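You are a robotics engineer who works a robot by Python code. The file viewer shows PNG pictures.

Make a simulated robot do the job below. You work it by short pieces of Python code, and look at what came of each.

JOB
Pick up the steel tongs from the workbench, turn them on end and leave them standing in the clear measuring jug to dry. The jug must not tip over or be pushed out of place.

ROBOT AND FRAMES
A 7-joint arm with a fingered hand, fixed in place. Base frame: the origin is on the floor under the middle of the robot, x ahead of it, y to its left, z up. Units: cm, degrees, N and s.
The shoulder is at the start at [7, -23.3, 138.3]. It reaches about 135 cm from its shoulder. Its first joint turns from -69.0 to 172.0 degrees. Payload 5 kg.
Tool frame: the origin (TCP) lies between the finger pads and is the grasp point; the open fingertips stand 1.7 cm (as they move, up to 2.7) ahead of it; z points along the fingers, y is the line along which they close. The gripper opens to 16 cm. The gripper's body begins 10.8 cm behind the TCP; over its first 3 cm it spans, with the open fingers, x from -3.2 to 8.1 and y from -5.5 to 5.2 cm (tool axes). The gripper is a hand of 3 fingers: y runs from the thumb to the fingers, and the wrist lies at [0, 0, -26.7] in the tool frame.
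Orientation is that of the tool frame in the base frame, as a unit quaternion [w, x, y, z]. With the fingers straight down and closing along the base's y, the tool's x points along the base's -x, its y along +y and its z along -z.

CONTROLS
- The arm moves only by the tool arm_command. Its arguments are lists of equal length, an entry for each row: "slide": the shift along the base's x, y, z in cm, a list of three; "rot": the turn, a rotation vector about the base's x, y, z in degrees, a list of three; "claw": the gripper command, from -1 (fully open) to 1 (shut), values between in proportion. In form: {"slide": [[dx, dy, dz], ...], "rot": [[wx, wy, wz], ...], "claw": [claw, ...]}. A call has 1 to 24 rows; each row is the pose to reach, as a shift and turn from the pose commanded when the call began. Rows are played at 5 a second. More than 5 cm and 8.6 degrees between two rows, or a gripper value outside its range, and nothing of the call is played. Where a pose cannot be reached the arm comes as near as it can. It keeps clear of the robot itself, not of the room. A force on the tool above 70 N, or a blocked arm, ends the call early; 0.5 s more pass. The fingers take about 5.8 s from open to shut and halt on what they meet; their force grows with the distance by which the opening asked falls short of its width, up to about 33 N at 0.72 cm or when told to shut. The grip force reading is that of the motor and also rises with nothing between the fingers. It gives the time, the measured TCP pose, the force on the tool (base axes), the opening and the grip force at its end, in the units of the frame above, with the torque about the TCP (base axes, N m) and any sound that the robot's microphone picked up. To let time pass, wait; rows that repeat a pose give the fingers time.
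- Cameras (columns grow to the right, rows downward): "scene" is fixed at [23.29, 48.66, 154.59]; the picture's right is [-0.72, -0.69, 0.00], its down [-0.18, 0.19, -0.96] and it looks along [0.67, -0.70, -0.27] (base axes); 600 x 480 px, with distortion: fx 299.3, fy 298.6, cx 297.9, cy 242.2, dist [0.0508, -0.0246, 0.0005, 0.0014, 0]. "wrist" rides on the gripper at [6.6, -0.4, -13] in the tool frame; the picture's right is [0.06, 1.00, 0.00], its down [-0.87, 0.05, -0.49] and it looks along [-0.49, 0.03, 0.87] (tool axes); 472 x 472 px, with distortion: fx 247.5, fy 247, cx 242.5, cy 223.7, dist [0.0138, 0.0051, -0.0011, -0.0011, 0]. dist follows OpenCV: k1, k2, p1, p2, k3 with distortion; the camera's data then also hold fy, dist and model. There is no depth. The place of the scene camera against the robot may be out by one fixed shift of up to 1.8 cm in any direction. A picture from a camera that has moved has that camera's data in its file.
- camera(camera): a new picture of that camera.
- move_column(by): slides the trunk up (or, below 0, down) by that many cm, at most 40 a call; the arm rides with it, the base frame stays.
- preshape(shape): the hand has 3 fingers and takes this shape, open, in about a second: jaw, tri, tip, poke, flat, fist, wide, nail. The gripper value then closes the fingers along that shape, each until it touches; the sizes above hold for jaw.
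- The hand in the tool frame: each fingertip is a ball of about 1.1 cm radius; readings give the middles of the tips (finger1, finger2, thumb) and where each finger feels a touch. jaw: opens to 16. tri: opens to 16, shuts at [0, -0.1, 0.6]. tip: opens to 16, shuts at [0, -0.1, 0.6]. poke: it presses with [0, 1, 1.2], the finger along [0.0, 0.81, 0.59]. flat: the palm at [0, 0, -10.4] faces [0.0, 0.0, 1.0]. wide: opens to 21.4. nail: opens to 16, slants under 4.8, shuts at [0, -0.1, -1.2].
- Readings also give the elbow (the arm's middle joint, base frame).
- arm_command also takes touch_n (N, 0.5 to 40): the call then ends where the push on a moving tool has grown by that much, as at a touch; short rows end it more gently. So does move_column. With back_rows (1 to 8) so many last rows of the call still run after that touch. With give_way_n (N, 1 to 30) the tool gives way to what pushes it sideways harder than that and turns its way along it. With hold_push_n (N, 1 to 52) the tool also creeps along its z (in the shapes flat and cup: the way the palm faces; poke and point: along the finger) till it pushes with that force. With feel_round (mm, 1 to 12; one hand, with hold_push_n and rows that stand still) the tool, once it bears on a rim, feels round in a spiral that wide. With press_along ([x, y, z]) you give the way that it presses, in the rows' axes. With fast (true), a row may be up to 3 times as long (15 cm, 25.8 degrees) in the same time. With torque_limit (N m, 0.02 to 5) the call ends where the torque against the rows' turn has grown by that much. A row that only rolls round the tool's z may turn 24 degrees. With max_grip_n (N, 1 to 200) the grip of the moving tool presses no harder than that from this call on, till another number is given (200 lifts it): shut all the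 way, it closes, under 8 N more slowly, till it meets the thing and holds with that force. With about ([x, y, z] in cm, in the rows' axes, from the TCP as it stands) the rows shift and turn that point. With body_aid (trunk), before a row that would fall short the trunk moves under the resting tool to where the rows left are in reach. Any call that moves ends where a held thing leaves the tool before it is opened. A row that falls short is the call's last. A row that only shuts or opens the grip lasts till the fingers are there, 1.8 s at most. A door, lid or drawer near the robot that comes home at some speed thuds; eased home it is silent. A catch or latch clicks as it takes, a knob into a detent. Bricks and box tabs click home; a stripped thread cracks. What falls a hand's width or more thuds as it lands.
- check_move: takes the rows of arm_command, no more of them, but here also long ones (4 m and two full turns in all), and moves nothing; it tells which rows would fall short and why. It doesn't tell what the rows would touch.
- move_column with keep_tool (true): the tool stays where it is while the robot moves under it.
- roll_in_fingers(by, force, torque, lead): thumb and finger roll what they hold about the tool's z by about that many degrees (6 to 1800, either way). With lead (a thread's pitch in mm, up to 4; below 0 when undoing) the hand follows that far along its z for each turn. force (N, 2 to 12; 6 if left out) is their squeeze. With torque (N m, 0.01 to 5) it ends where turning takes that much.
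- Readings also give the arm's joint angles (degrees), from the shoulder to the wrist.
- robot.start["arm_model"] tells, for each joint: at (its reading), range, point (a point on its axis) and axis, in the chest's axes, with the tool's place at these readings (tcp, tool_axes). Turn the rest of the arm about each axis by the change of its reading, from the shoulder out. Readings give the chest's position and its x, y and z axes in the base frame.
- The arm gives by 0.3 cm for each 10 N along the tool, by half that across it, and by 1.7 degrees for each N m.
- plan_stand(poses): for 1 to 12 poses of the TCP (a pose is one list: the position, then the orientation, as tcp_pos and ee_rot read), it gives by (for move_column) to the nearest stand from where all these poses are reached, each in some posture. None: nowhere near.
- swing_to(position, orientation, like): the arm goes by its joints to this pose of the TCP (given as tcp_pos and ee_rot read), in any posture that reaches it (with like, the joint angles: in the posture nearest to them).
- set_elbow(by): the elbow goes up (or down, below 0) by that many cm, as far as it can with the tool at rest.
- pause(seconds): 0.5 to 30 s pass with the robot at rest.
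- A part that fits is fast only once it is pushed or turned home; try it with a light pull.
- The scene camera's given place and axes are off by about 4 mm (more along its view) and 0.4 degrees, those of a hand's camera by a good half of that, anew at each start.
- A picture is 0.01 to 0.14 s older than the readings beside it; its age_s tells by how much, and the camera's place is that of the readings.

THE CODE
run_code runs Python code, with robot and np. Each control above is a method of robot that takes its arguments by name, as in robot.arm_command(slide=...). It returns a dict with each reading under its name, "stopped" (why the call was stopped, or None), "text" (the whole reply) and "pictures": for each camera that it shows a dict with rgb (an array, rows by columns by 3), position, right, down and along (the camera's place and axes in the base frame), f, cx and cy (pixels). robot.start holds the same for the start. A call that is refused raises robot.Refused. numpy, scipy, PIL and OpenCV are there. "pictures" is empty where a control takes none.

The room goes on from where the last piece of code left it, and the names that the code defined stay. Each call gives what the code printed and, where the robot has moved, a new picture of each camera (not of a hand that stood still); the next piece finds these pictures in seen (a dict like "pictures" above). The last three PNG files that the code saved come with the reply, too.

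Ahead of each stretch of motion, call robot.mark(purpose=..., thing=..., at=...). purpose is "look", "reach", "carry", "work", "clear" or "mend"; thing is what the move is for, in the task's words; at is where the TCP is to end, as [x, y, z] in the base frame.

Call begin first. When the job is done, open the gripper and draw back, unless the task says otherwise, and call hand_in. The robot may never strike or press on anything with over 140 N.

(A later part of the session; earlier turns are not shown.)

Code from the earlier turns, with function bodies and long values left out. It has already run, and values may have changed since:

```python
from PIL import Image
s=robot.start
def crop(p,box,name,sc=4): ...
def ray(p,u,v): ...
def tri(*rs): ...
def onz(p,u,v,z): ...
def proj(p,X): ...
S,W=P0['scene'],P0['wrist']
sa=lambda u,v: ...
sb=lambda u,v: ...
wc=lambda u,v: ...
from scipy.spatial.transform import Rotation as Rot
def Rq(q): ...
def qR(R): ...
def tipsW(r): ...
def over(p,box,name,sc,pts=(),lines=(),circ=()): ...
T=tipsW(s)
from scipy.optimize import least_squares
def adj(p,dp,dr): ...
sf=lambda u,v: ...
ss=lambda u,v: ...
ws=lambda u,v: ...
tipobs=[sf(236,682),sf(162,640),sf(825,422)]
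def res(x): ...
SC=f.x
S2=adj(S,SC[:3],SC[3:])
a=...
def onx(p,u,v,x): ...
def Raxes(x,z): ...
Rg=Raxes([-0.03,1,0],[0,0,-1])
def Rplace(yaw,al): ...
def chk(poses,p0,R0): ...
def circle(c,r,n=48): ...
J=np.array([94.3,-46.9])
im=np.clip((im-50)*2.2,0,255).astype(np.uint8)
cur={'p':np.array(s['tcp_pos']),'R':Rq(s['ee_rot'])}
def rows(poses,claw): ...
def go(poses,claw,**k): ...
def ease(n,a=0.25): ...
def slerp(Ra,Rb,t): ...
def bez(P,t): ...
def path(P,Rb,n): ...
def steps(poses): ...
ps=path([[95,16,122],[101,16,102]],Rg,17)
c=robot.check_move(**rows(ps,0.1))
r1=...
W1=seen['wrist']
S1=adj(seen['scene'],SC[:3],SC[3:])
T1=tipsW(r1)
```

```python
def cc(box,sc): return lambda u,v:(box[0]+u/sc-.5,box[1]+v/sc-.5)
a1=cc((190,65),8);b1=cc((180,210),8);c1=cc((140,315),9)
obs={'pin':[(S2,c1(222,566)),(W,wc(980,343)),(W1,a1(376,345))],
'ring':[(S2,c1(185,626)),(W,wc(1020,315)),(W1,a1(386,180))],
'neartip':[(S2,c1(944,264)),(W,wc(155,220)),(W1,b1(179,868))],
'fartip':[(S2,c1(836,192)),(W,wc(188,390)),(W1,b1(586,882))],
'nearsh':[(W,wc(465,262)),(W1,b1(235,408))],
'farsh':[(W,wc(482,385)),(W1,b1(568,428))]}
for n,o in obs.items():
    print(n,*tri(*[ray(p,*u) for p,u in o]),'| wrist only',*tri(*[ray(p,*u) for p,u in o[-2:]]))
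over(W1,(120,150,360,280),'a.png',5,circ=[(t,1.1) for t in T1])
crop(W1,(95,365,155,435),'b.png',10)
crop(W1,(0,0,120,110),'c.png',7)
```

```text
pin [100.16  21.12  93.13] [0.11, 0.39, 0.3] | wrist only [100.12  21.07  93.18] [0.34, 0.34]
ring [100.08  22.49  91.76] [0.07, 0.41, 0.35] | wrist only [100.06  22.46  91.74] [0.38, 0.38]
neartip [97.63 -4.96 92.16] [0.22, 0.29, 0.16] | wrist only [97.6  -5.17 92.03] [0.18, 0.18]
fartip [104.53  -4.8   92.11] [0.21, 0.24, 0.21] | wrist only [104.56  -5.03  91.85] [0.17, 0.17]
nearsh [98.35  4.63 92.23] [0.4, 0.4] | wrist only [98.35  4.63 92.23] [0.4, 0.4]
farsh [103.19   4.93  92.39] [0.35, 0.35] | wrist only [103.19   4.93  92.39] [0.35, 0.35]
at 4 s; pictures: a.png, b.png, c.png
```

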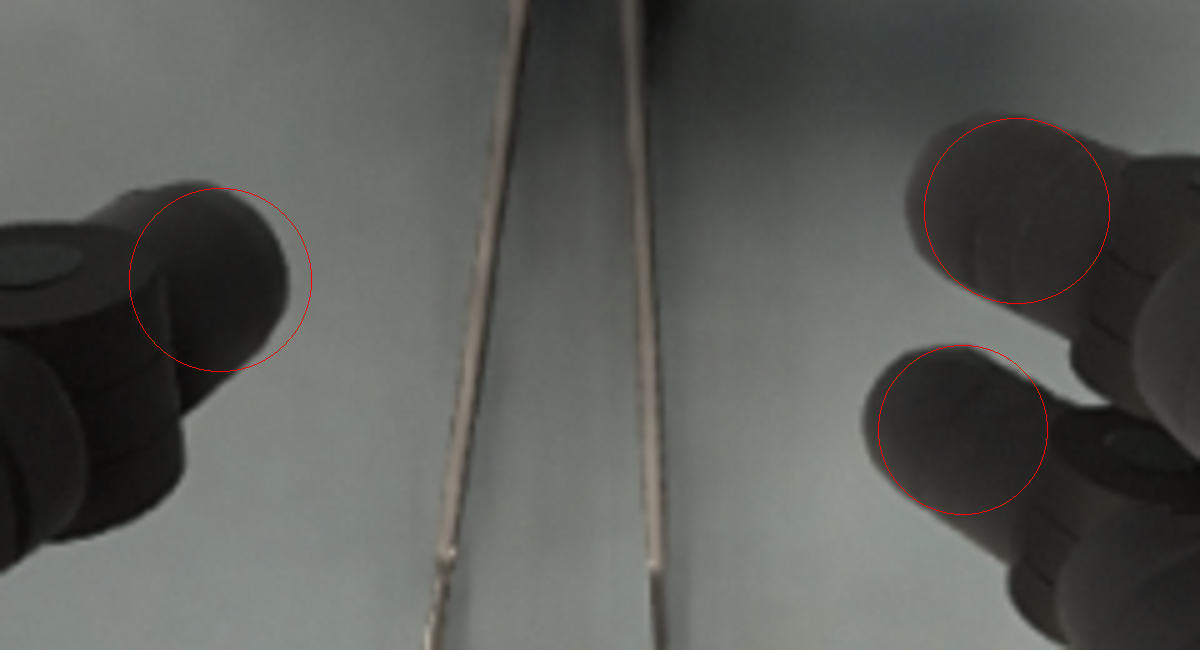

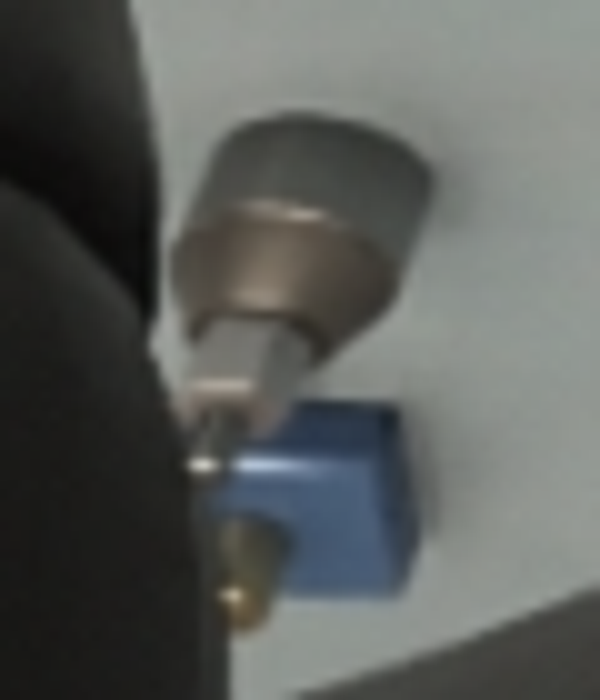

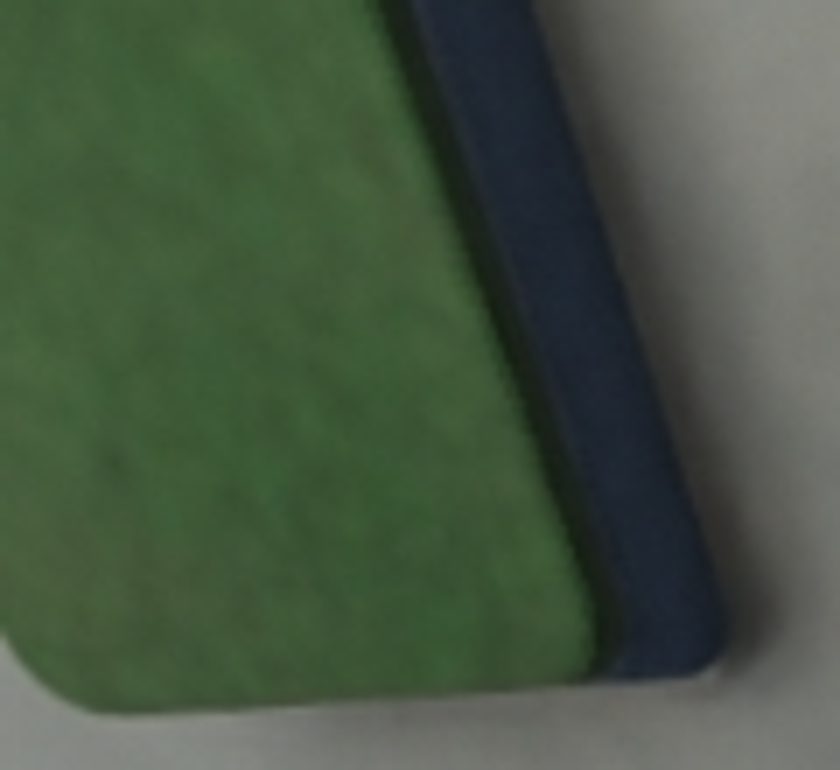

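```python
def wadj(p,x):
    M=np.array([p['right'],p['down'],p['along']]).T
    return adj(p,M@x[:3],M@x[3:6])
d1=cc((95,365),10);e1=cc((0,0),7);f1=cc((120,150),5)
OB={'pin':[('S',c1(222,566)),(W,wc(980,343)),(W1,a1(376,345))],
'ring':[('S',c1(185,626)),(W,wc(1020,315)),(W1,a1(386,180))],
'neartip':[('S',c1(944,264)),(W,wc(155,220)),(W1,b1(179,868))],
'fartip':[('S',c1(836,192)),(W,wc(188,390)),(W1,b1(586,882))],
'sp1':[('S',ss(455,82)),(W,ws(200,493)),(W1,e1(650,682))],
'sp2':[('S',ss(618,195)),(W,ws(178,243)),(W1,e1(38,720))],
'sp3':[('S',ss(280,487)),(W,ws(607,193))],'sp4':[('S',ss(112,355)),(W,ws(610,452))],
'blue':[('S',sb(278,622)),(W,(130/8-.5,130+500/8-.5)),(W1,d1(385,462))],
'bobtop':[('S',sb(182,620)),(W1,d1(203,468))],
'knob':[('S',sb(353,592)),(W1,d1(240,608))]}
TS=[(T,tipobs),(T1,[c1(217,215),c1(308,177),c1(408,309)])]
TW=[(W1,T1,[f1(1000,208),f1(947,428),f1(198,276)])]
def cam(x,p): return adj(S,x[:3],x[3:6]) if isinstance(p,str) else wadj(p,x[6:12])
def bundle():
    names=list(OB)
    X0=np.concatenate([tri(*[ray(cam(np.r_[SC,np.zeros(6)],p),*u) for p,u in OB[n]])[0] for n in names])
    def res(x):
        r=[]
        for i,n in enumerate(names):
            for p,u in OB[n]: r+=list((proj(cam(x,p),x[12+3*i:15+3*i])[0]-u)/0.7)
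        for t,o in TS: r+=list((proj(cam(x,'S'),t)-np.array(o)).ravel()/0.7)
        for p,t,o in TW: r+=list((proj(cam(x,p),t)-np.array(o)).ravel()/1.0)
        return np.r_[r,x[:3]/1.1,x[3:6]/0.3,x[6:9]/0.2,x[9:12]/0.2]
    f=least_squares(res,np.r_[SC,np.zeros(6),X0],jac='3-point')
    print(f.x[:12],'rms',np.sqrt(np.mean(f.fun**2)))
    return f.x[:12],{n:f.x[12+3*i:15+3*i] for i,n in enumerate(names)}
CX,PT=bundle()
for n in PT:print(n,PT[n])
S2=cam(CX,'S');W1c=cam(CX,W1)
def zon(p,uv,xy):
    o,d=ray(p,*uv);t=(np.array(xy)-o[:2])@d[:2]/(d[:2]@d[:2]);return o+t*d
print('sponge foot',zon(S2,ss(285,582),PT['sp3'][:2]),zon(W1c,e1(742,675),PT['sp1'][:2]),'blue foot',zon(W1c,d1(402,402),PT['blue'][:2]))
```

```text
[-0.22 -0.98 -1.13  0.34  0.32 -0.32  0.18  0.05  0.15  0.04  0.2  -0.17] rms 0.48987767943191646
pin [100.28  21.31  93.02]
ring [100.22  22.73  91.65]
neartip [97.87 -4.83 92.01]
fartip [104.75  -4.61  91.93]
sp1 [88.97 20.87 92.99]
sp2 [82.43 19.76 93.28]
sp3 [80.85 28.95 93.  ]
sp4 [87.23 30.11 92.92]
blue [ 85.44 -32.61  91.01]
bobtop [ 84.82 -24.93  94.56]
knob [ 83.03 -35.35  92.28]
sponge foot [80.89 29.05 90.35] [88.96 20.89 90.86] blue foot [ 85.41 -32.61  90.06]
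at 4 s; pictures: none, as the robot has not moved
```

```python
def sync(r): cur['p'],cur['R']=np.array(r['tcp_pos']),Rq(r['ee_rot'])
sync(r1)
Rg=Raxes([-0.045,1,0],[0,0,-1])
G=np.array([100.5,16.3,91.7])
zs=[101.2,99.8,98.2,96.6,95.2,94.1,93.4,93.0,92.7,92.5,92.3,92.1,91.9,91.7]
ps=[]
for i,z in enumerate(zs):
    t=min(1,(i+1)/4);xy=cur['p'][:2]*(1-t)+G[:2]*t
    ps.append((np.r_[xy,z],slerp(cur['R'],Rg,t)))
c=robot.check_move(**rows(ps,0.3));print(c['text'])
if 'every row' in c['text']:
    robot.mark(purpose='reach',thing='steel tongs',at=[100.5,16.3,92.2])
    r2=go(ps,0.35,touch_n=2.5)
```

```text
every row is in reach
fingertips at the last pose, as now bent (base frame): [[105.0, 17.8, 91.0], [105.1, 14.8, 91.0], [95.6, 15.9, 91.2]]
clock: 9.5
tcp_pos: [100.61, 16.26, 91.9]
ee_rot: [0.004, 0.691, 0.723, -0.002]
ft_force: [0.8, 0.0, 0.3]
wrist_torque: [0.0, -0.01, 0.0]
width: 5.21
grip_force: 0.2
shape: jaw
fingertips: [[1.57, 3.68, 0.63], [-1.54, 3.58, 0.61], [0.01, -3.82, 0.5]]
joint angles: [90.1, -21.3, -145.4, 22.0, -61.9, 49.2, 144.0]
elbow: [58.73, -1.09, 135.57]
joints allow a turn about the tool's z of: [30.0, -310.0]
trunk travel left (down, up): [-77.4, 16.6]
chest position: [0.76, 0.05, 138.31]
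chest axes: [[1.0, 0.0, -0.0059], [0.0, 1.0, 0.0002], [0.0059, -0.0002, 1.0]]
stopped in row 14: the force on the tool changed by as much as was asked; the commanded pose now lies on the row's line, as far along as the tool got
at 10 s; pictures: scene, wrist
```

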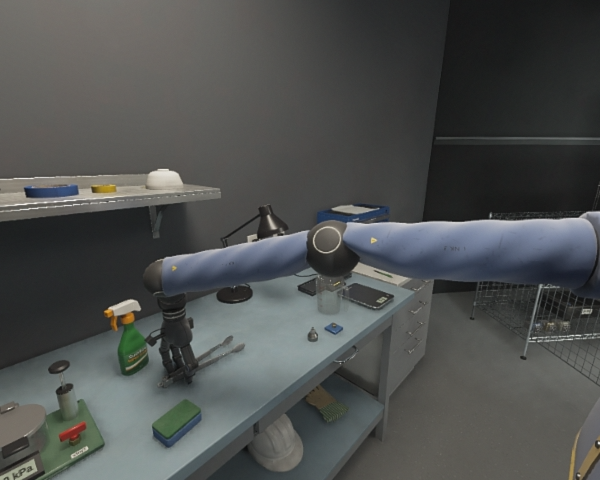

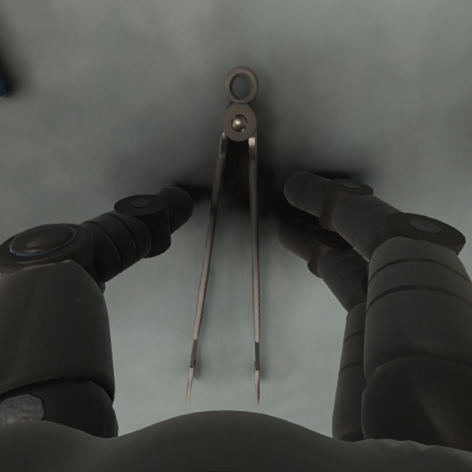

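```python
W2=seen['wrist'];sync(r2)
g=cur['p']+[-0.08,0,0.15]
robot.mark(purpose='reach',thing='steel tongs',at=list(map(float,g)))
r3=go([(g,cur['R'])]*6,1,max_grip_n=28)
```

```text
clock: 11.3
tcp_pos: [100.52, 16.13, 92.08]
ee_rot: [0.004, 0.691, 0.723, -0.002]
ft_force: [0.1, 0.1, 0.5]
mean force: [-0.08, 0.22, 0.28]
wrist_torque: [-0.01, -0.02, 0.06]
width: 2.23
grip_force: 28.0
shape: jaw
fingertips: [[1.47, 1.65, 0.5], [-1.5, 1.79, 0.5], [0.02, -1.76, 0.31]]
touch: [[1.46, 0.71, 0.47], [-1.59, 0.96, 0.38], [-0.01, -0.86, 0.31]]
joint angles: [90.4, -21.1, -144.5, 22.5, -62.4, 48.5, 143.7]
elbow: [58.75, -0.93, 135.78]
joints allow a turn about the tool's z of: [20.0, -320.0]
trunk travel left (down, up): [-77.4, 16.6]
chest position: [0.76, 0.05, 138.31]
chest axes: [[1.0, 0.0, -0.0059], [0.0, 1.0, 0.0002], [0.0059, -0.0002, 1.0]]
at 11 s; pictures: scene, wrist
```

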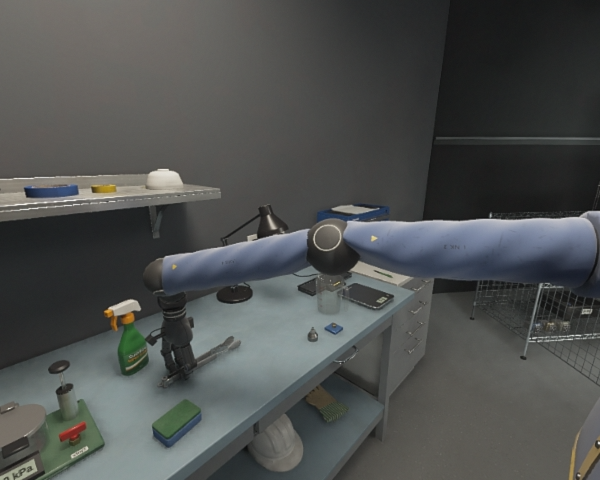

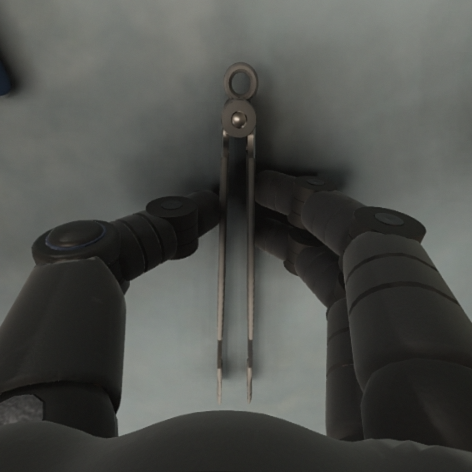

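```python
W3=seen['wrist'];sync(r3)
ps=path([[100.4,16.0,96],[99.3,14.5,100]],cur['R'],7);print(steps(ps))
c=robot.check_move(**rows(ps,1));print(c['text'])
if 'every row' in c['text']:
    robot.mark(purpose='carry',thing='steel tongs',at=[99.3,14.5,100])
    r4=go(ps,1)
```

```text
(np.float64(1.4592337291634803), np.float64(0.0))
every row is in reach
fingertips at the last pose, as now bent (base frame): [[100.6, 16.0, 99.7], [100.9, 13.0, 99.7], [97.2, 14.4, 99.9]]
clock: 13.2
tcp_pos: [99.25, 14.43, 100.07]
ee_rot: [0.004, 0.692, 0.722, -0.001]
ft_force: [-0.2, -0.1, 0.2]
wrist_torque: [0.02, 0.01, -0.03]
width: 0.29
grip_force: 0.0
shape: jaw
fingertips: [[1.55, 0.73, 0.55], [-1.55, 0.91, 0.46], [0.04, -0.96, 0.33]]
joint angles: [98.9, -14.1, -130.9, 36.6, -68.8, 38.5, 142.5]
elbow: [60.32, -6.82, 144.08]
joints allow a turn about the tool's z of: [40.0, -330.0]
trunk travel left (down, up): [-77.4, 16.6]
chest position: [0.8, -0.07, 138.19]
chest axes: [[1.0, 0.0001, -0.0058], [-0.0001, 1.0, 0.0008], [0.0058, -0.0008, 1.0]]
stopped in row 7: the held thing left the tool; the commanded pose is now the measured one
at 13 s; pictures: scene, wrist
```

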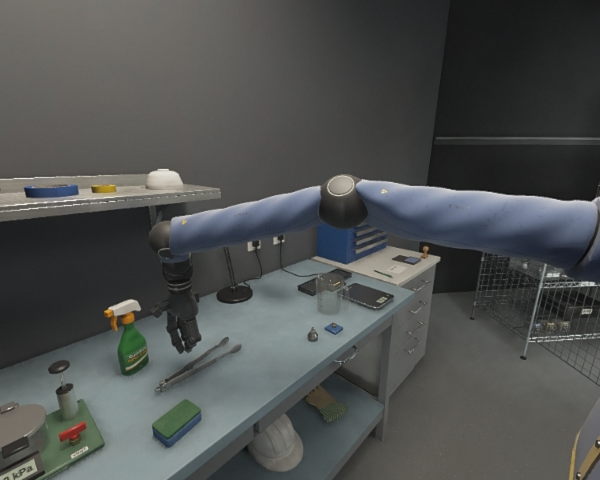

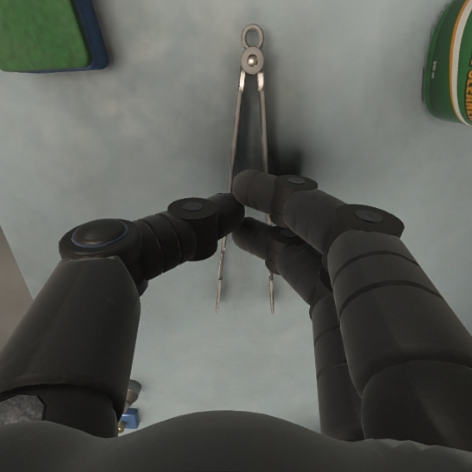

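```python
W4=seen['wrist'];S4=adj(seen['scene'],CX[:3],CX[3:6])
crop(W4,(200,10,300,130),'a.png',8)
crop(W2,(190,55,290,175),'b.png',8)
crop(S4,(145,325,255,400),'c.png',10)
```

```text
at 13 s; pictures: a.png, b.png, c.png
```

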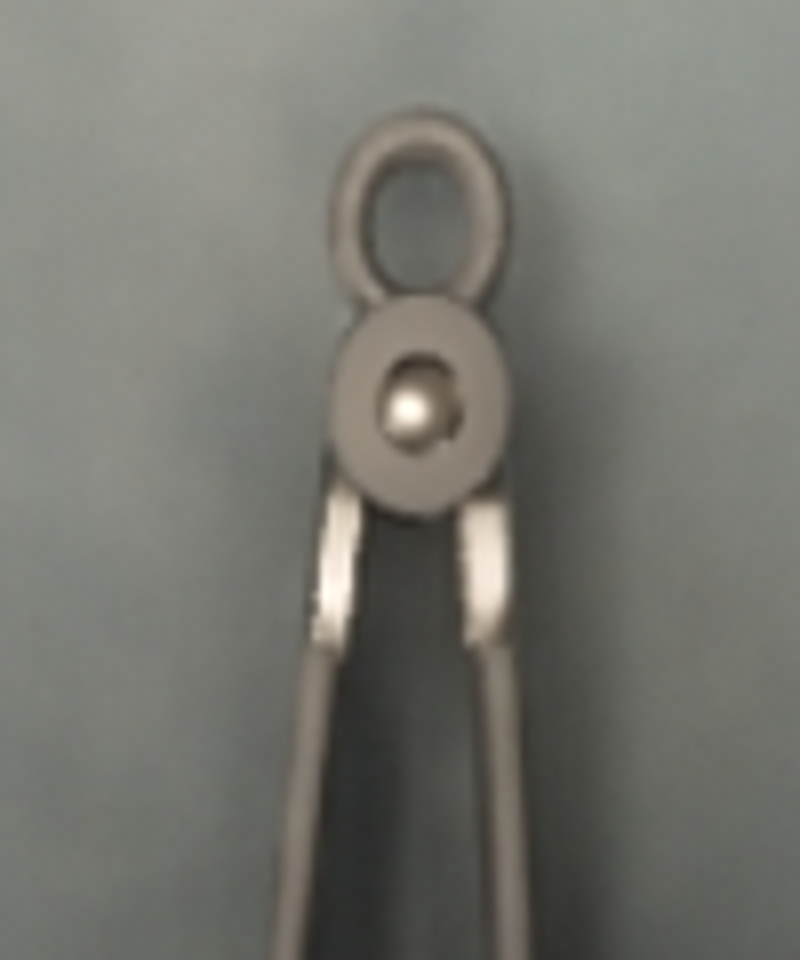

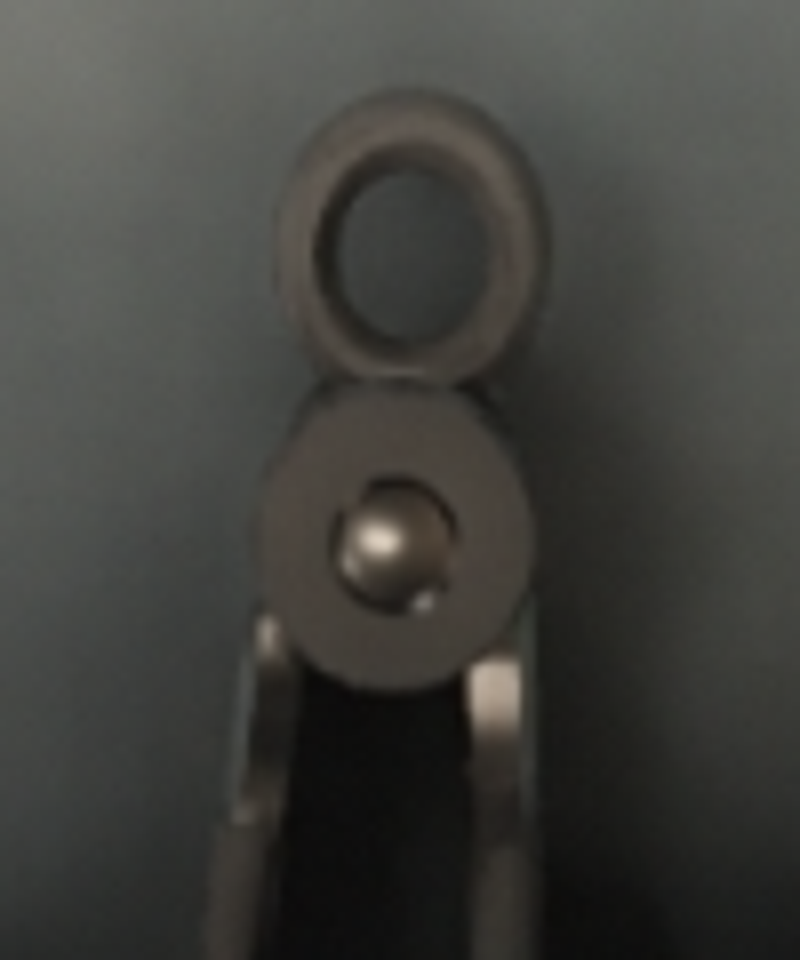

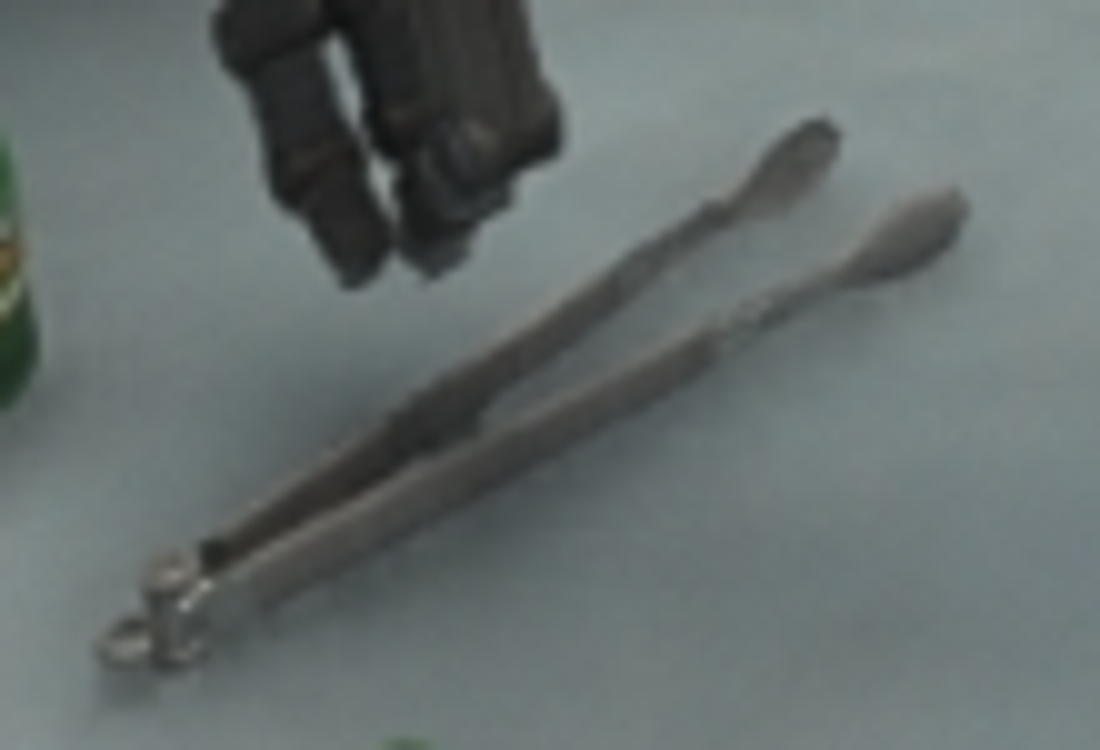

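```python
crop(W4,(195,220,295,330),'a.png',8)
crop(W2,(175,300,275,415),'b.png',8)
crop(W3,(170,50,320,280),'c.png',5)
```

```text
at 13 s; pictures: a.png, b.png, c.png
```

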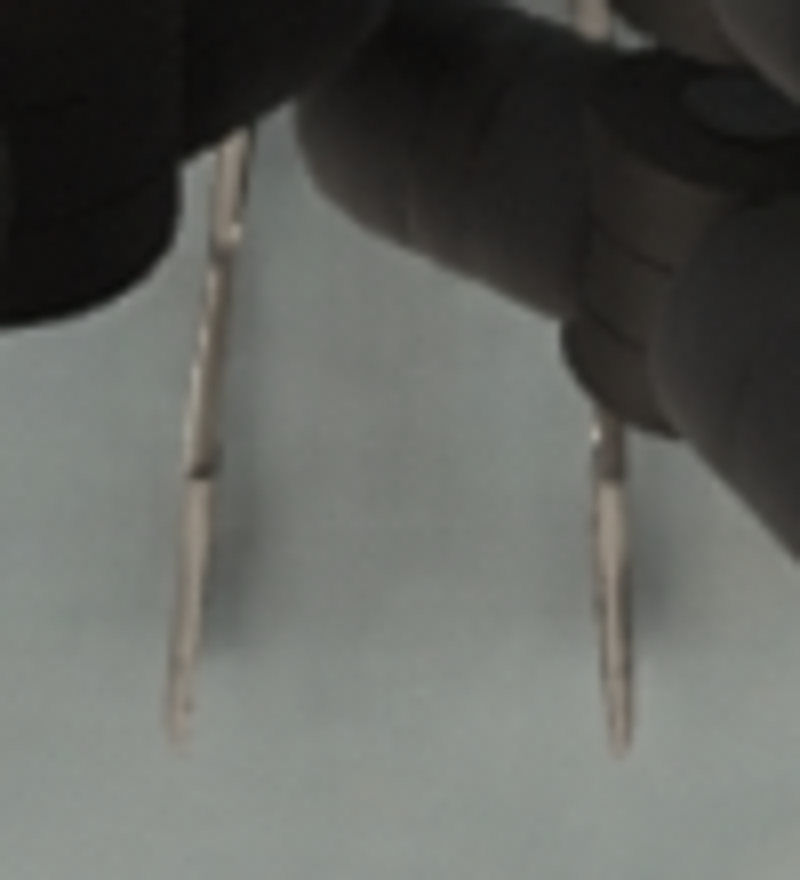

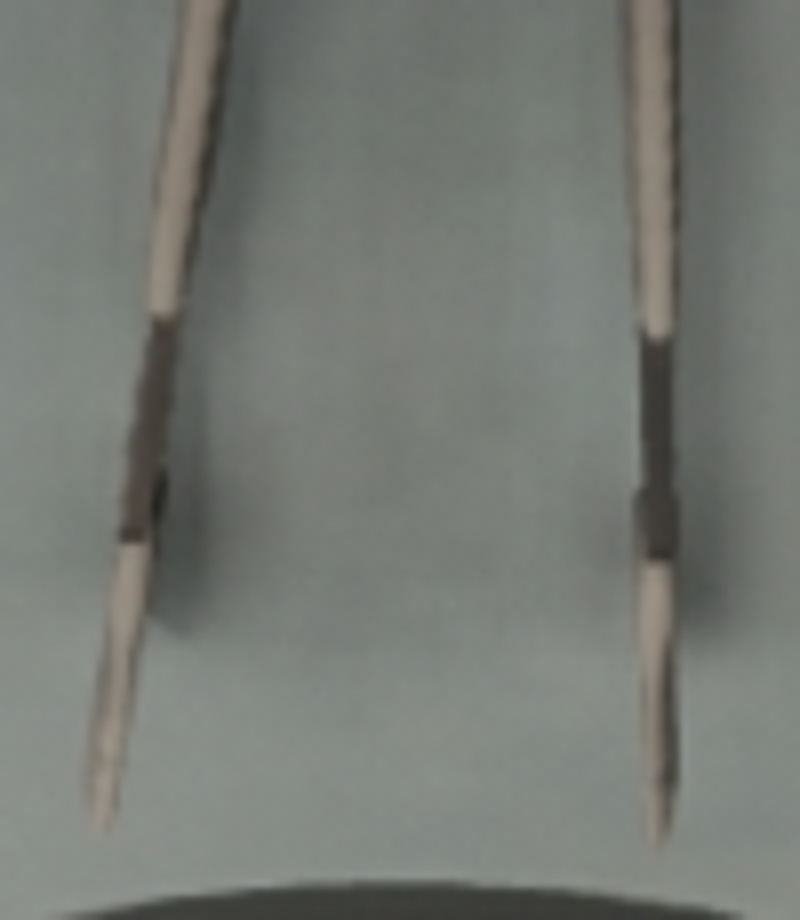

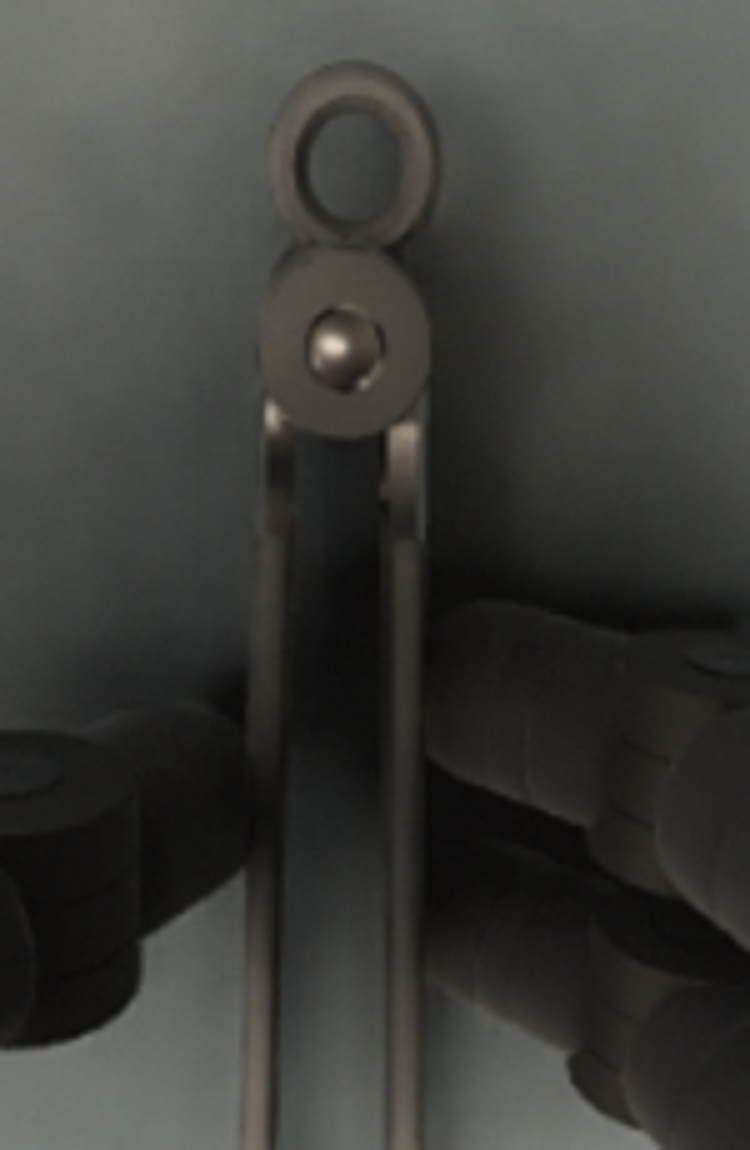

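```python
a2=cc((190,55),8);b2=cc((175,300),8);a4=cc((200,10),8);b4=cc((195,220),8);c4=cc((145,325),10)
OB['pin'].append((W2,a2(394,545)));OB['ring'].append((W2,a2(412,255)))
OB['neartip'].append((W2,b2(101,838)));OB['fartip'].append((W2,b2(660,852)))
OB['hL']=[(W1,a1(301,343)),(W2,a2(255,535))]
OB['hR']=[(W1,a1(456,347)),(W2,a2(535,541))]
OB['a0L']=[(W1,a1(298,522)),(W2,a2(250,820))]
OB['nearsh']=[(W,wc(465,262)),(W1,b1(235,408)),(W2,b2(165,315))]
OB['farsh']=[(W,wc(482,385)),(W1,b1(568,428)),(W2,b2(655,338))]
OB['neckL']=[(W1,b1(205,622)),(W2,b2(135,543))]
OB['neckR']=[(W1,b1(577,640)),(W2,b2(657,562))]
OB['pin4']=[('S',c4(170,572)),(W4,a4(420,405))]
OB['ring4']=[('S',c4(128,645)),(W4,a4(420,217))]
OB['near4']=[('S',c4(968,198)),(W4,b4(177,755))]
OB['far4']=[('S',c4(838,127)),(W4,b4(621,758))]
CX,PT=bundle()
for n in PT:print(n,PT[n])
S2=cam(CX,'S')
print(tipsW(r2),tipsW(r3))
print(np.array(r3['tcp_pos'])+Rq(r3['ee_rot']).apply(np.array(r3['touch'])))
```

```text
[ 0.04 -1.26 -1.51  0.13  0.22 -0.13  0.26 -0.01  0.27 -0.19  0.06 -0.54] rms 0.7808070466111344
pin [100.2   21.22  93.34]
ring [100.14  22.55  91.93]
neartip [97.97 -4.52 92.67]
fartip [104.68  -4.18  92.64]
sp1 [89.06 20.74 93.15]
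sp2 [82.56 19.61 93.43]
sp3 [80.89 28.78 93.21]
sp4 [87.21 29.95 93.15]
blue [ 85.76 -32.53  91.34]
bobtop [ 85.1  -24.84  94.83]
knob [ 83.36 -35.22  92.62]
hL [99.49 21.23 93.74]
hR [101.01  21.2   92.36]
a0L [99.49 19.38 92.34]
nearsh [98.53  5.14 92.55]
farsh [103.27   5.42  92.64]
neckL [98.25  1.03 92.43]
neckR [103.9    1.22  92.37]
pin4 [99.19 22.32 93.16]
ring4 [99.05 23.71 91.75]
near4 [98.38 -3.69 92.33]
far4 [105.11  -3.01  92.29]
[[104.22  17.99  91.27]
 [104.26  14.88  91.31]
 [ 96.79  16.09  91.39]] [[102.1   17.67  91.57]
 [102.38  14.71  91.6 ]
 [ 98.76  16.07  91.77]]
[[101.16  17.62  91.6 ]
 [101.55  14.58  91.72]
 [ 99.66  16.08  91.77]]
at 13 s; pictures: none, as the robot has not moved
```

```python
sync(r4)
pin=PT['pin4'][:2];tm=(PT['near4']+PT['far4'])[:2]/2
ax=(pin-tm)/np.linalg.norm(pin-tm);print(ax,np.linalg.norm(pin-tm))
G=np.r_[pin-8.1*ax+[0.05,0],91.95];print(G)
Rg=Raxes([*ax,0],[0,0,-1])
zs=[99.6,98.8,97.8,96.8,95.8,94.8,93.8,93.0,92.5,92.2,91.95]
ps=[]
for i,z in enumerate(zs):
    t=min(1,(i+1)/4);xy=cur['p'][:2]*(1-t)+G[:2]*t
    ps.append((np.r_[xy,z],slerp(cur['R'],Rg,t)))
c=robot.check_move(**rows(ps,0.3));print(c['text'])
if 'every row' in c['text']:
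    robot.mark(purpose='mend',thing='steel tongs',at=list(map(float,G)))
    r5=go(ps,0.3,touch_n=3)
```

```text
[-0.1  1. ] 25.798144458917186
[100.04  14.26  91.95]
every row is in reach
fingertips at the last pose, as now bent (base frame): [[100.4, 16.0, 91.7], [100.8, 13.0, 91.7], [98.9, 14.3, 91.9]]
clock: 18.0
tcp_pos: [99.74, 14.37, 92.21]
ee_rot: [-0.001, 0.671, 0.742, 0.0]
ft_force: [-1.3, -0.5, -0.3]
wrist_torque: [0.02, 0.01, -0.01]
width: 5.58
grip_force: 0.1
shape: jaw
fingertips: [[1.41, 3.85, 0.63], [-1.52, 3.81, 0.62], [0.03, -4.06, 0.51]]
joint angles: [92.4, -16.1, -134.2, 30.0, -65.7, 39.0, 138.1]
elbow: [60.4, -5.17, 137.78]
joints allow a turn about the tool's z of: [40.0, -320.0]
trunk travel left (down, up): [-77.4, 16.6]
chest position: [0.8, -0.06, 138.19]
chest axes: [[1.0, 0.0, -0.0058], [0.0, 1.0, 0.0007], [0.0058, -0.0007, 1.0]]
at 18 s; pictures: scene, wrist
```

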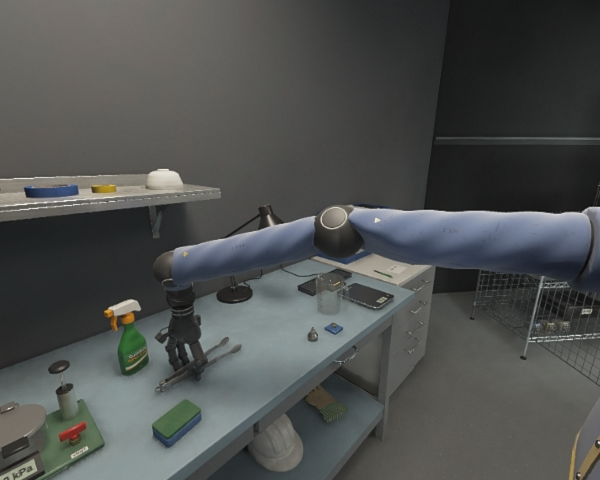

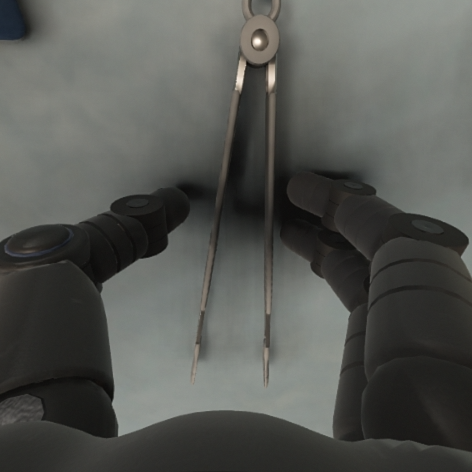

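```python
W5=seen['wrist'];sync(r5)
g=cur['p']+[0.42,0,-0.18]
robot.mark(purpose='mend',thing='steel tongs',at=list(map(float,g)))
r6=go([(g,cur['R'])]*9,1,max_grip_n=26)
```

```text
clock: 20.3
tcp_pos: [100.19, 14.37, 92.0]
ee_rot: [-0.002, 0.671, 0.742, 0.0]
ft_force: [-0.4, -0.1, 0.2]
mean force: [0.2, 0.03, 0.21]
wrist_torque: [0.01, 0.01, 0.03]
width: 1.64
grip_force: 18.0
shape: jaw
fingertips: [[1.52, 1.31, 0.5], [-1.45, 1.63, 0.47], [0.03, -1.55, 0.31]]
touch: [[1.46, 0.62, 0.44], [-1.53, 0.7, 0.38], [0.01, -0.71, 0.31]]
joint angles: [91.5, -17.3, -136.3, 27.2, -65.5, 41.2, 137.4]
elbow: [59.9, -4.06, 136.99]
joints allow a turn about the tool's z of: [40.0, -320.0]
trunk travel left (down, up): [-77.4, 16.6]
chest position: [0.82, -0.12, 138.43]
chest axes: [[1.0, 0.0, -0.006], [0.0, 1.0, 0.0004], [0.006, -0.0004, 1.0]]
at 20 s; pictures: scene, wrist
```

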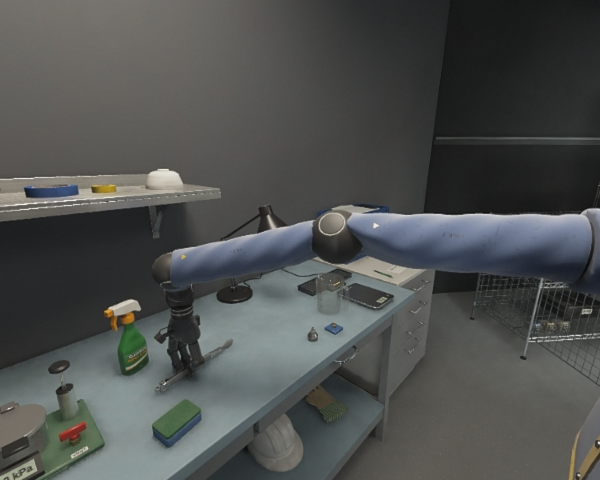

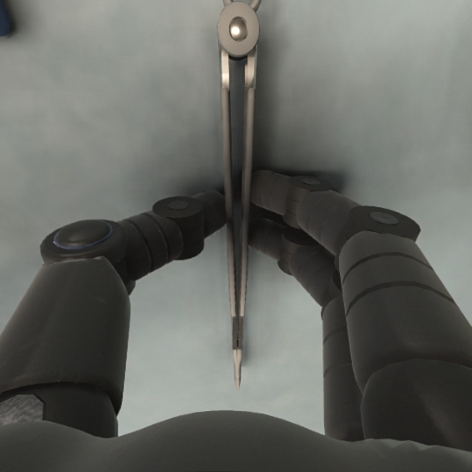

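```python
W6=seen['wrist'];sync(r6)
p=cur['p'].copy()
robot.mark(purpose='carry',thing='steel tongs',at=list(map(float,p+[0,0,2])))
r7=go([(p+[0,0,d],cur['R']) for d in (0.3,0.9,1.6,2.0)],1)
W7=r7['pictures']['wrist']
a=np.hstack([np.asarray(W6['rgb'])[0:410,190:290],np.asarray(W7['rgb'])[0:410,190:290]]).astype(np.uint8)
Image.fromarray(a).resize((600,1230),Image.BICUBIC).save('a.png')
```

```text
clock: 21.6
tcp_pos: [100.18, 14.31, 94.0]
ee_rot: [-0.003, 0.671, 0.742, 0.0]
ft_force: [-0.5, -1.0, -1.2]
wrist_torque: [0.09, 0.0, 0.0]
width: 1.22
grip_force: 26.6
shape: jaw
fingertips: [[1.52, 1.31, 0.5], [-1.51, 1.48, 0.42], [-0.04, -1.54, 0.37]]
touch: [[1.5, 0.66, 0.54], [-1.56, 0.69, 0.49], [0.09, -0.7, 0.4]]
joint angles: [93.7, -16.3, -135.6, 30.2, -65.3, 41.1, 138.6]
elbow: [60.0, -4.79, 139.14]
joints allow a turn about the tool's z of: [40.0, -320.0]
trunk travel left (down, up): [-77.4, 16.6]
chest position: [0.82, -0.12, 138.45]
chest axes: [[1.0, 0.0, -0.006], [0.0, 1.0, 0.0005], [0.006, -0.0005, 1.0]]
Traceback (most recent call last):
  File "code19", line 6, in <module>
    W7=r7['pictures']['wrist']
       ~~~~~~~~~~~~~~^^^^^^^^^
KeyError: 'wrist'
at 22 s; pictures: scene, wrist
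```

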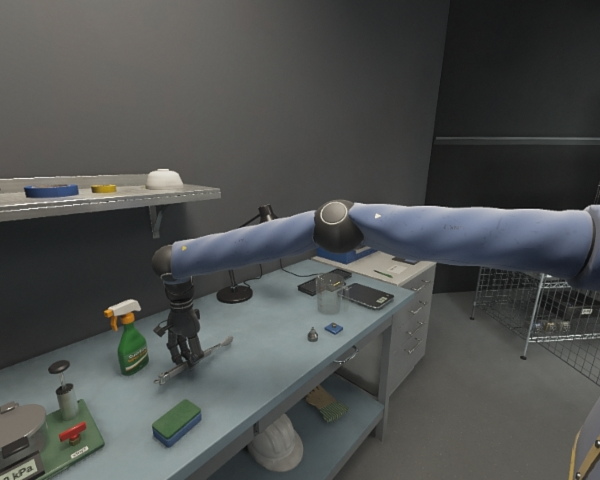

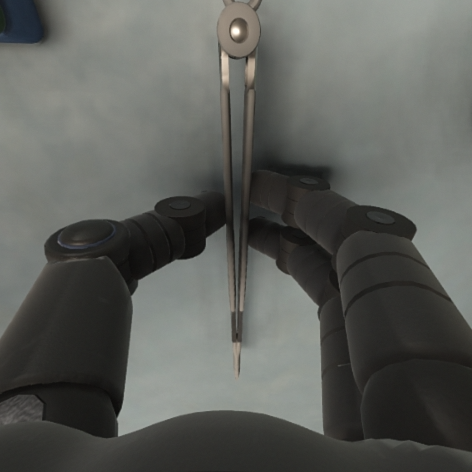

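```python
W7=seen['wrist']
rc=robot.camera(camera='wrist');print(rc['text'])
W8=rc['pictures']['wrist']
a=np.hstack([np.asarray(w['rgb'])[0:410,190:290] for w in (W6,W7,W8)]).astype(np.uint8)
Image.fromarray(a).resize((900,1230),Image.BICUBIC).save('a.png')
```

```text
taken
at 22 s; pictures: a.png
```

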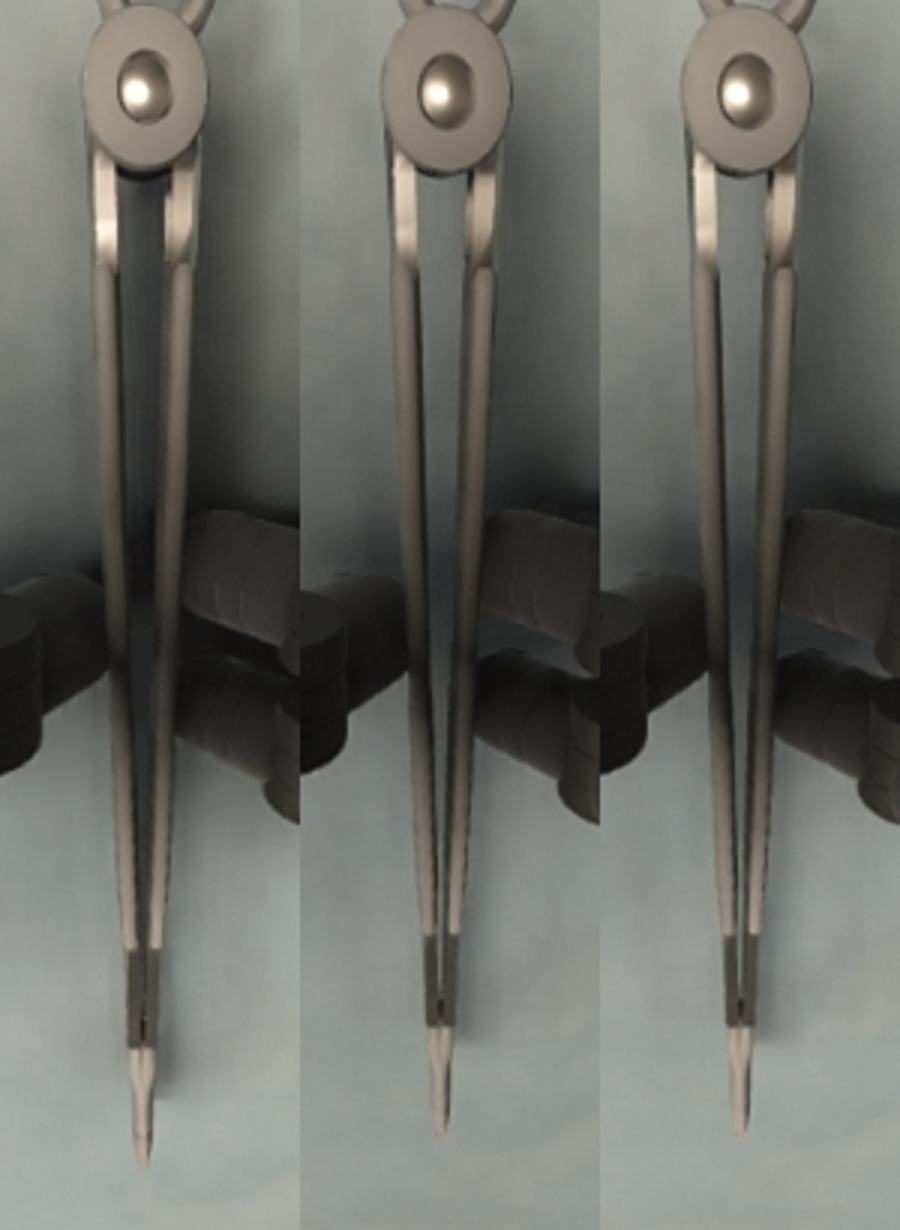

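```python
sync(r7)
print('jug base',onz(S2,305+383/16-.5,265+712/16-.5,90.3),'lamp shadow',onz(S2,275,290,90.3))
TIP=np.array([-17.6,0,0.8])
t0=cur['p']+cur['R'].apply(TIP);print(t0)
xa=cur['R'].apply([1,0,0]);y0=np.degrees(np.arctan2(xa[1],xa[0]));print(y0)
from scipy.interpolate import PchipInterpolator as PC
U=[0,0.18,0.4,0.7,1]
fa=PC(U,[90,62,38,29,28]);fy=PC(U,[y0,88,66,30,0])
ft=PC(U,np.array([t0,t0+[-0.5,-0.8,0.2],[98.5,-9,96],[92.5,-26,106.5],[90,-46,109.5]]))
def pose(u):
    R=Rplace(float(fy(u)),float(fa(u)));return ft(u)-R.apply(TIP),R
uu=np.linspace(0,1,300);pp=[pose(u) for u in uu]
cost=np.r_[0,np.cumsum([max(np.linalg.norm(b[0]-a[0])/5,np.degrees((b[1]*a[1].inv()).magnitude())/8.6) for a,b in zip(pp,pp[1:])])];print(cost[-1])
ps=[pose(u) for u in np.interp(ease(24,0.16),cost/cost[-1],uu)];print(steps(ps))
for p,R in ps[::3]+ps[-1:]: print(p,'tip',p+R.apply(TIP),'wrist',p+R.apply([0,0,-26.7]))
c=robot.check_move(**rows(ps,1));print(c['text'])
Rf=Rplace(0,15)
c=robot.check_move(**rows(ps[1::2]+[(np.array([94,-46,90.6])-Rf.apply(TIP),Rf)],1));print(c['text'])
```

```text
jug base [ 94.47 -46.4   90.3 ] lamp shadow [125.46 -43.42  90.3 ]
[101.94  -3.2   93.12]
95.75261098664943
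17.275392766186943
(np.float64(4.069570743395153), np.float64(6.9974159376558145))
[100.24  14.28  94.52] tip [101.94  -3.2   93.12] wrist [100.33  13.37 121.21]
[101.17  12.97  99.36] tip [101.73  -3.53  93.2 ] wrist [101.45   4.79 124.77]
[102.58   8.66 104.87] tip [100.88  -4.87  93.72] wrist [100.59  -7.16 126.29]
[102.7    1.17 109.91] tip [98.76 -8.49 95.72] wrist [ 94.85 -18.07 126.68]
[101.32  -8.83 115.98] tip [ 95.68 -15.51 100.69] wrist [ 86.78 -26.06 130.28]
[ 99.54 -19.53 121.53] tip [ 92.96 -23.92 105.79] wrist [ 80.18 -32.45 134.6 ]
[ 98.49 -31.41 124.1 ] tip [ 91.18 -33.68 108.24] wrist [ 76.06 -38.37 136.8 ]
[ 97.69 -42.66 125.34] tip [ 90.14 -43.15 109.43] wrist [ 74.17 -44.17 137.88]
[ 97.56 -46.   125.42] tip [ 90.  -46.  109.5] wrist [ 73.98 -46.   137.95]
every row is in reach
fingertips at the last pose, as now bent (base frame): [[98.7, -47.3, 126.6], [97.3, -47.4, 123.9], [98.0, -44.4, 125.3]]
every row is in reach
fingertips at the last pose, as now bent (base frame): [[98.7, -47.3, 109.2], [97.9, -47.4, 106.3], [98.2, -44.4, 107.8]]
at 22 s; pictures: scene, wrist
```

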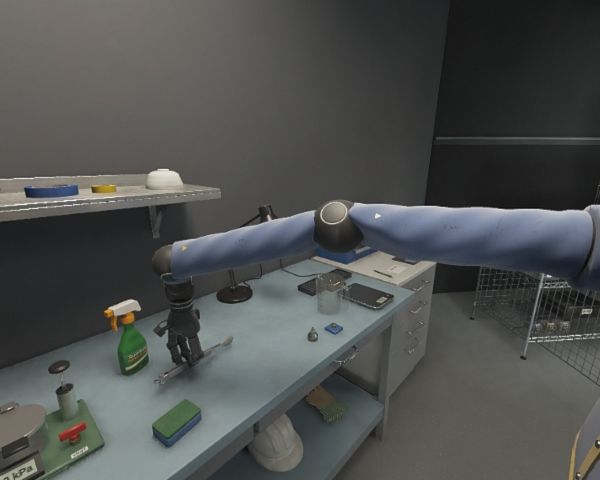

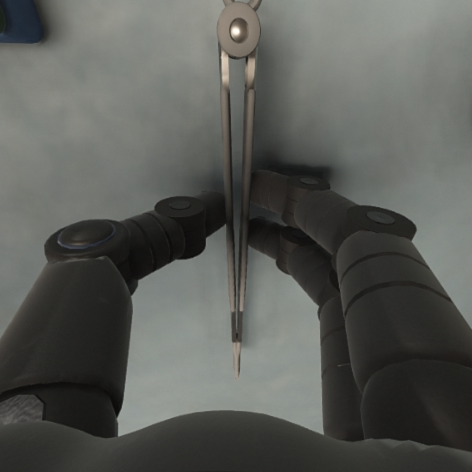

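```python
def seg(u0,u1,n,a=0.2):
    c0,c1_=np.interp([u0,u1],uu,cost)
    return [pose(u) for u in np.interp(c0+(c1_-c0)*ease(n,a),cost,uu)]
ps=seg(0,0.42,12);print(steps(ps))
robot.mark(purpose='carry',thing='steel tongs',at=list(map(float,ps[-1][0])))
r8=go(ps,1)
```

```text
(np.float64(2.839903643950707), np.float64(6.301106822642725))
clock: 25.2
tcp_pos: [102.67, -0.58, 111.07]
ee_rot: [-0.232, 0.763, 0.471, 0.376]
ft_force: [0.7, 0.8, -2.0]
wrist_torque: [0.03, 0.0, 0.02]
width: 1.22
grip_force: 25.5
shape: jaw
fingertips: [[1.52, 1.31, 0.5], [-1.51, 1.48, 0.42], [-0.01, -1.47, 0.24]]
touch: [[1.51, 0.6, 0.5], [-1.5, 0.71, 0.53], [0.03, -0.65, 0.35]]
joint angles: [83.9, 34.4, -84.6, 79.8, -41.0, 10.7, 164.1]
elbow: [55.24, -51.72, 133.66]
joints allow a turn about the tool's z of: [20.0, -360.0]
trunk travel left (down, up): [-77.4, 16.6]
chest position: [0.71, -0.44, 138.34]
chest axes: [[1.0, -0.0001, -0.0057], [0.0001, 1.0, 0.0035], [0.0057, -0.0035, 1.0]]
at 25 s; pictures: scene, wrist
```

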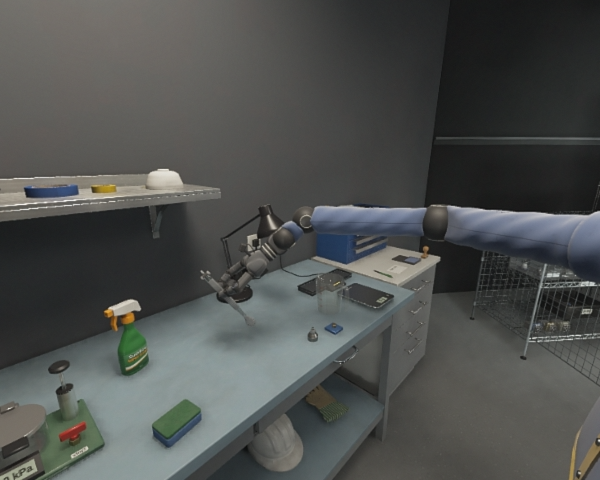

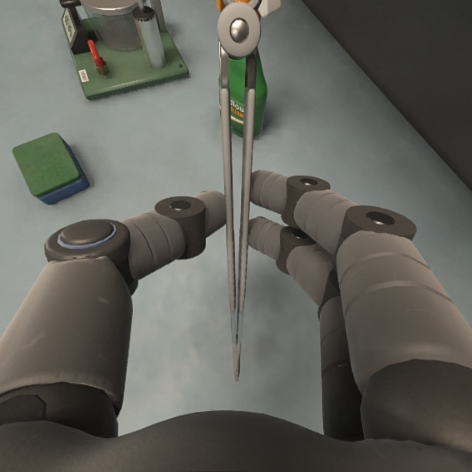

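```python
W9=seen['wrist'];S9=seen['scene'];sync(r8)
ps=seg(0.42,1,18,0.25);print(steps(ps))
c=robot.check_move(**rows(ps,1));print(c['text'])
if 'every row' in c['text']:
    robot.mark(purpose='carry',thing='steel tongs',at=list(map(float,ps[-1][0])))
    r9=go(ps,1)
```

```text
(np.float64(3.3061926021509542), np.float64(4.603195327304504))
every row is in reach
fingertips at the last pose, as now bent (base frame): [[98.6, -47.5, 126.5], [97.2, -47.6, 123.8], [97.8, -44.6, 125.2]]
clock: 30.0
tcp_pos: [97.32, -46.03, 125.45]
ee_rot: [-0.002, 0.857, 0.002, 0.516]
ft_force: [0.0, -0.4, -1.8]
wrist_torque: [0.0, -0.01, 0.05]
width: 1.17
grip_force: 25.6
shape: jaw
fingertips: [[1.51, 1.28, 0.49], [-1.54, 1.42, 0.49], [0.03, -1.58, 0.45]]
touch: [[1.43, 0.61, 0.45], [-1.52, 0.64, 0.5], [0.16, -0.64, 0.45]]
joint angles: [43.4, 33.4, 3.3, 102.7, -78.2, -56.4, 174.1]
elbow: [41.74, -54.49, 107.08]
joints allow a turn about the tool's z of: [0.0, -360.0]
trunk travel left (down, up): [-77.4, 16.6]
chest position: [0.67, -0.64, 138.29]
chest axes: [[1.0, 0.0, -0.0044], [0.0, 1.0, 0.0048], [0.0044, -0.0048, 1.0]]
at 30 s; pictures: scene, wrist
```

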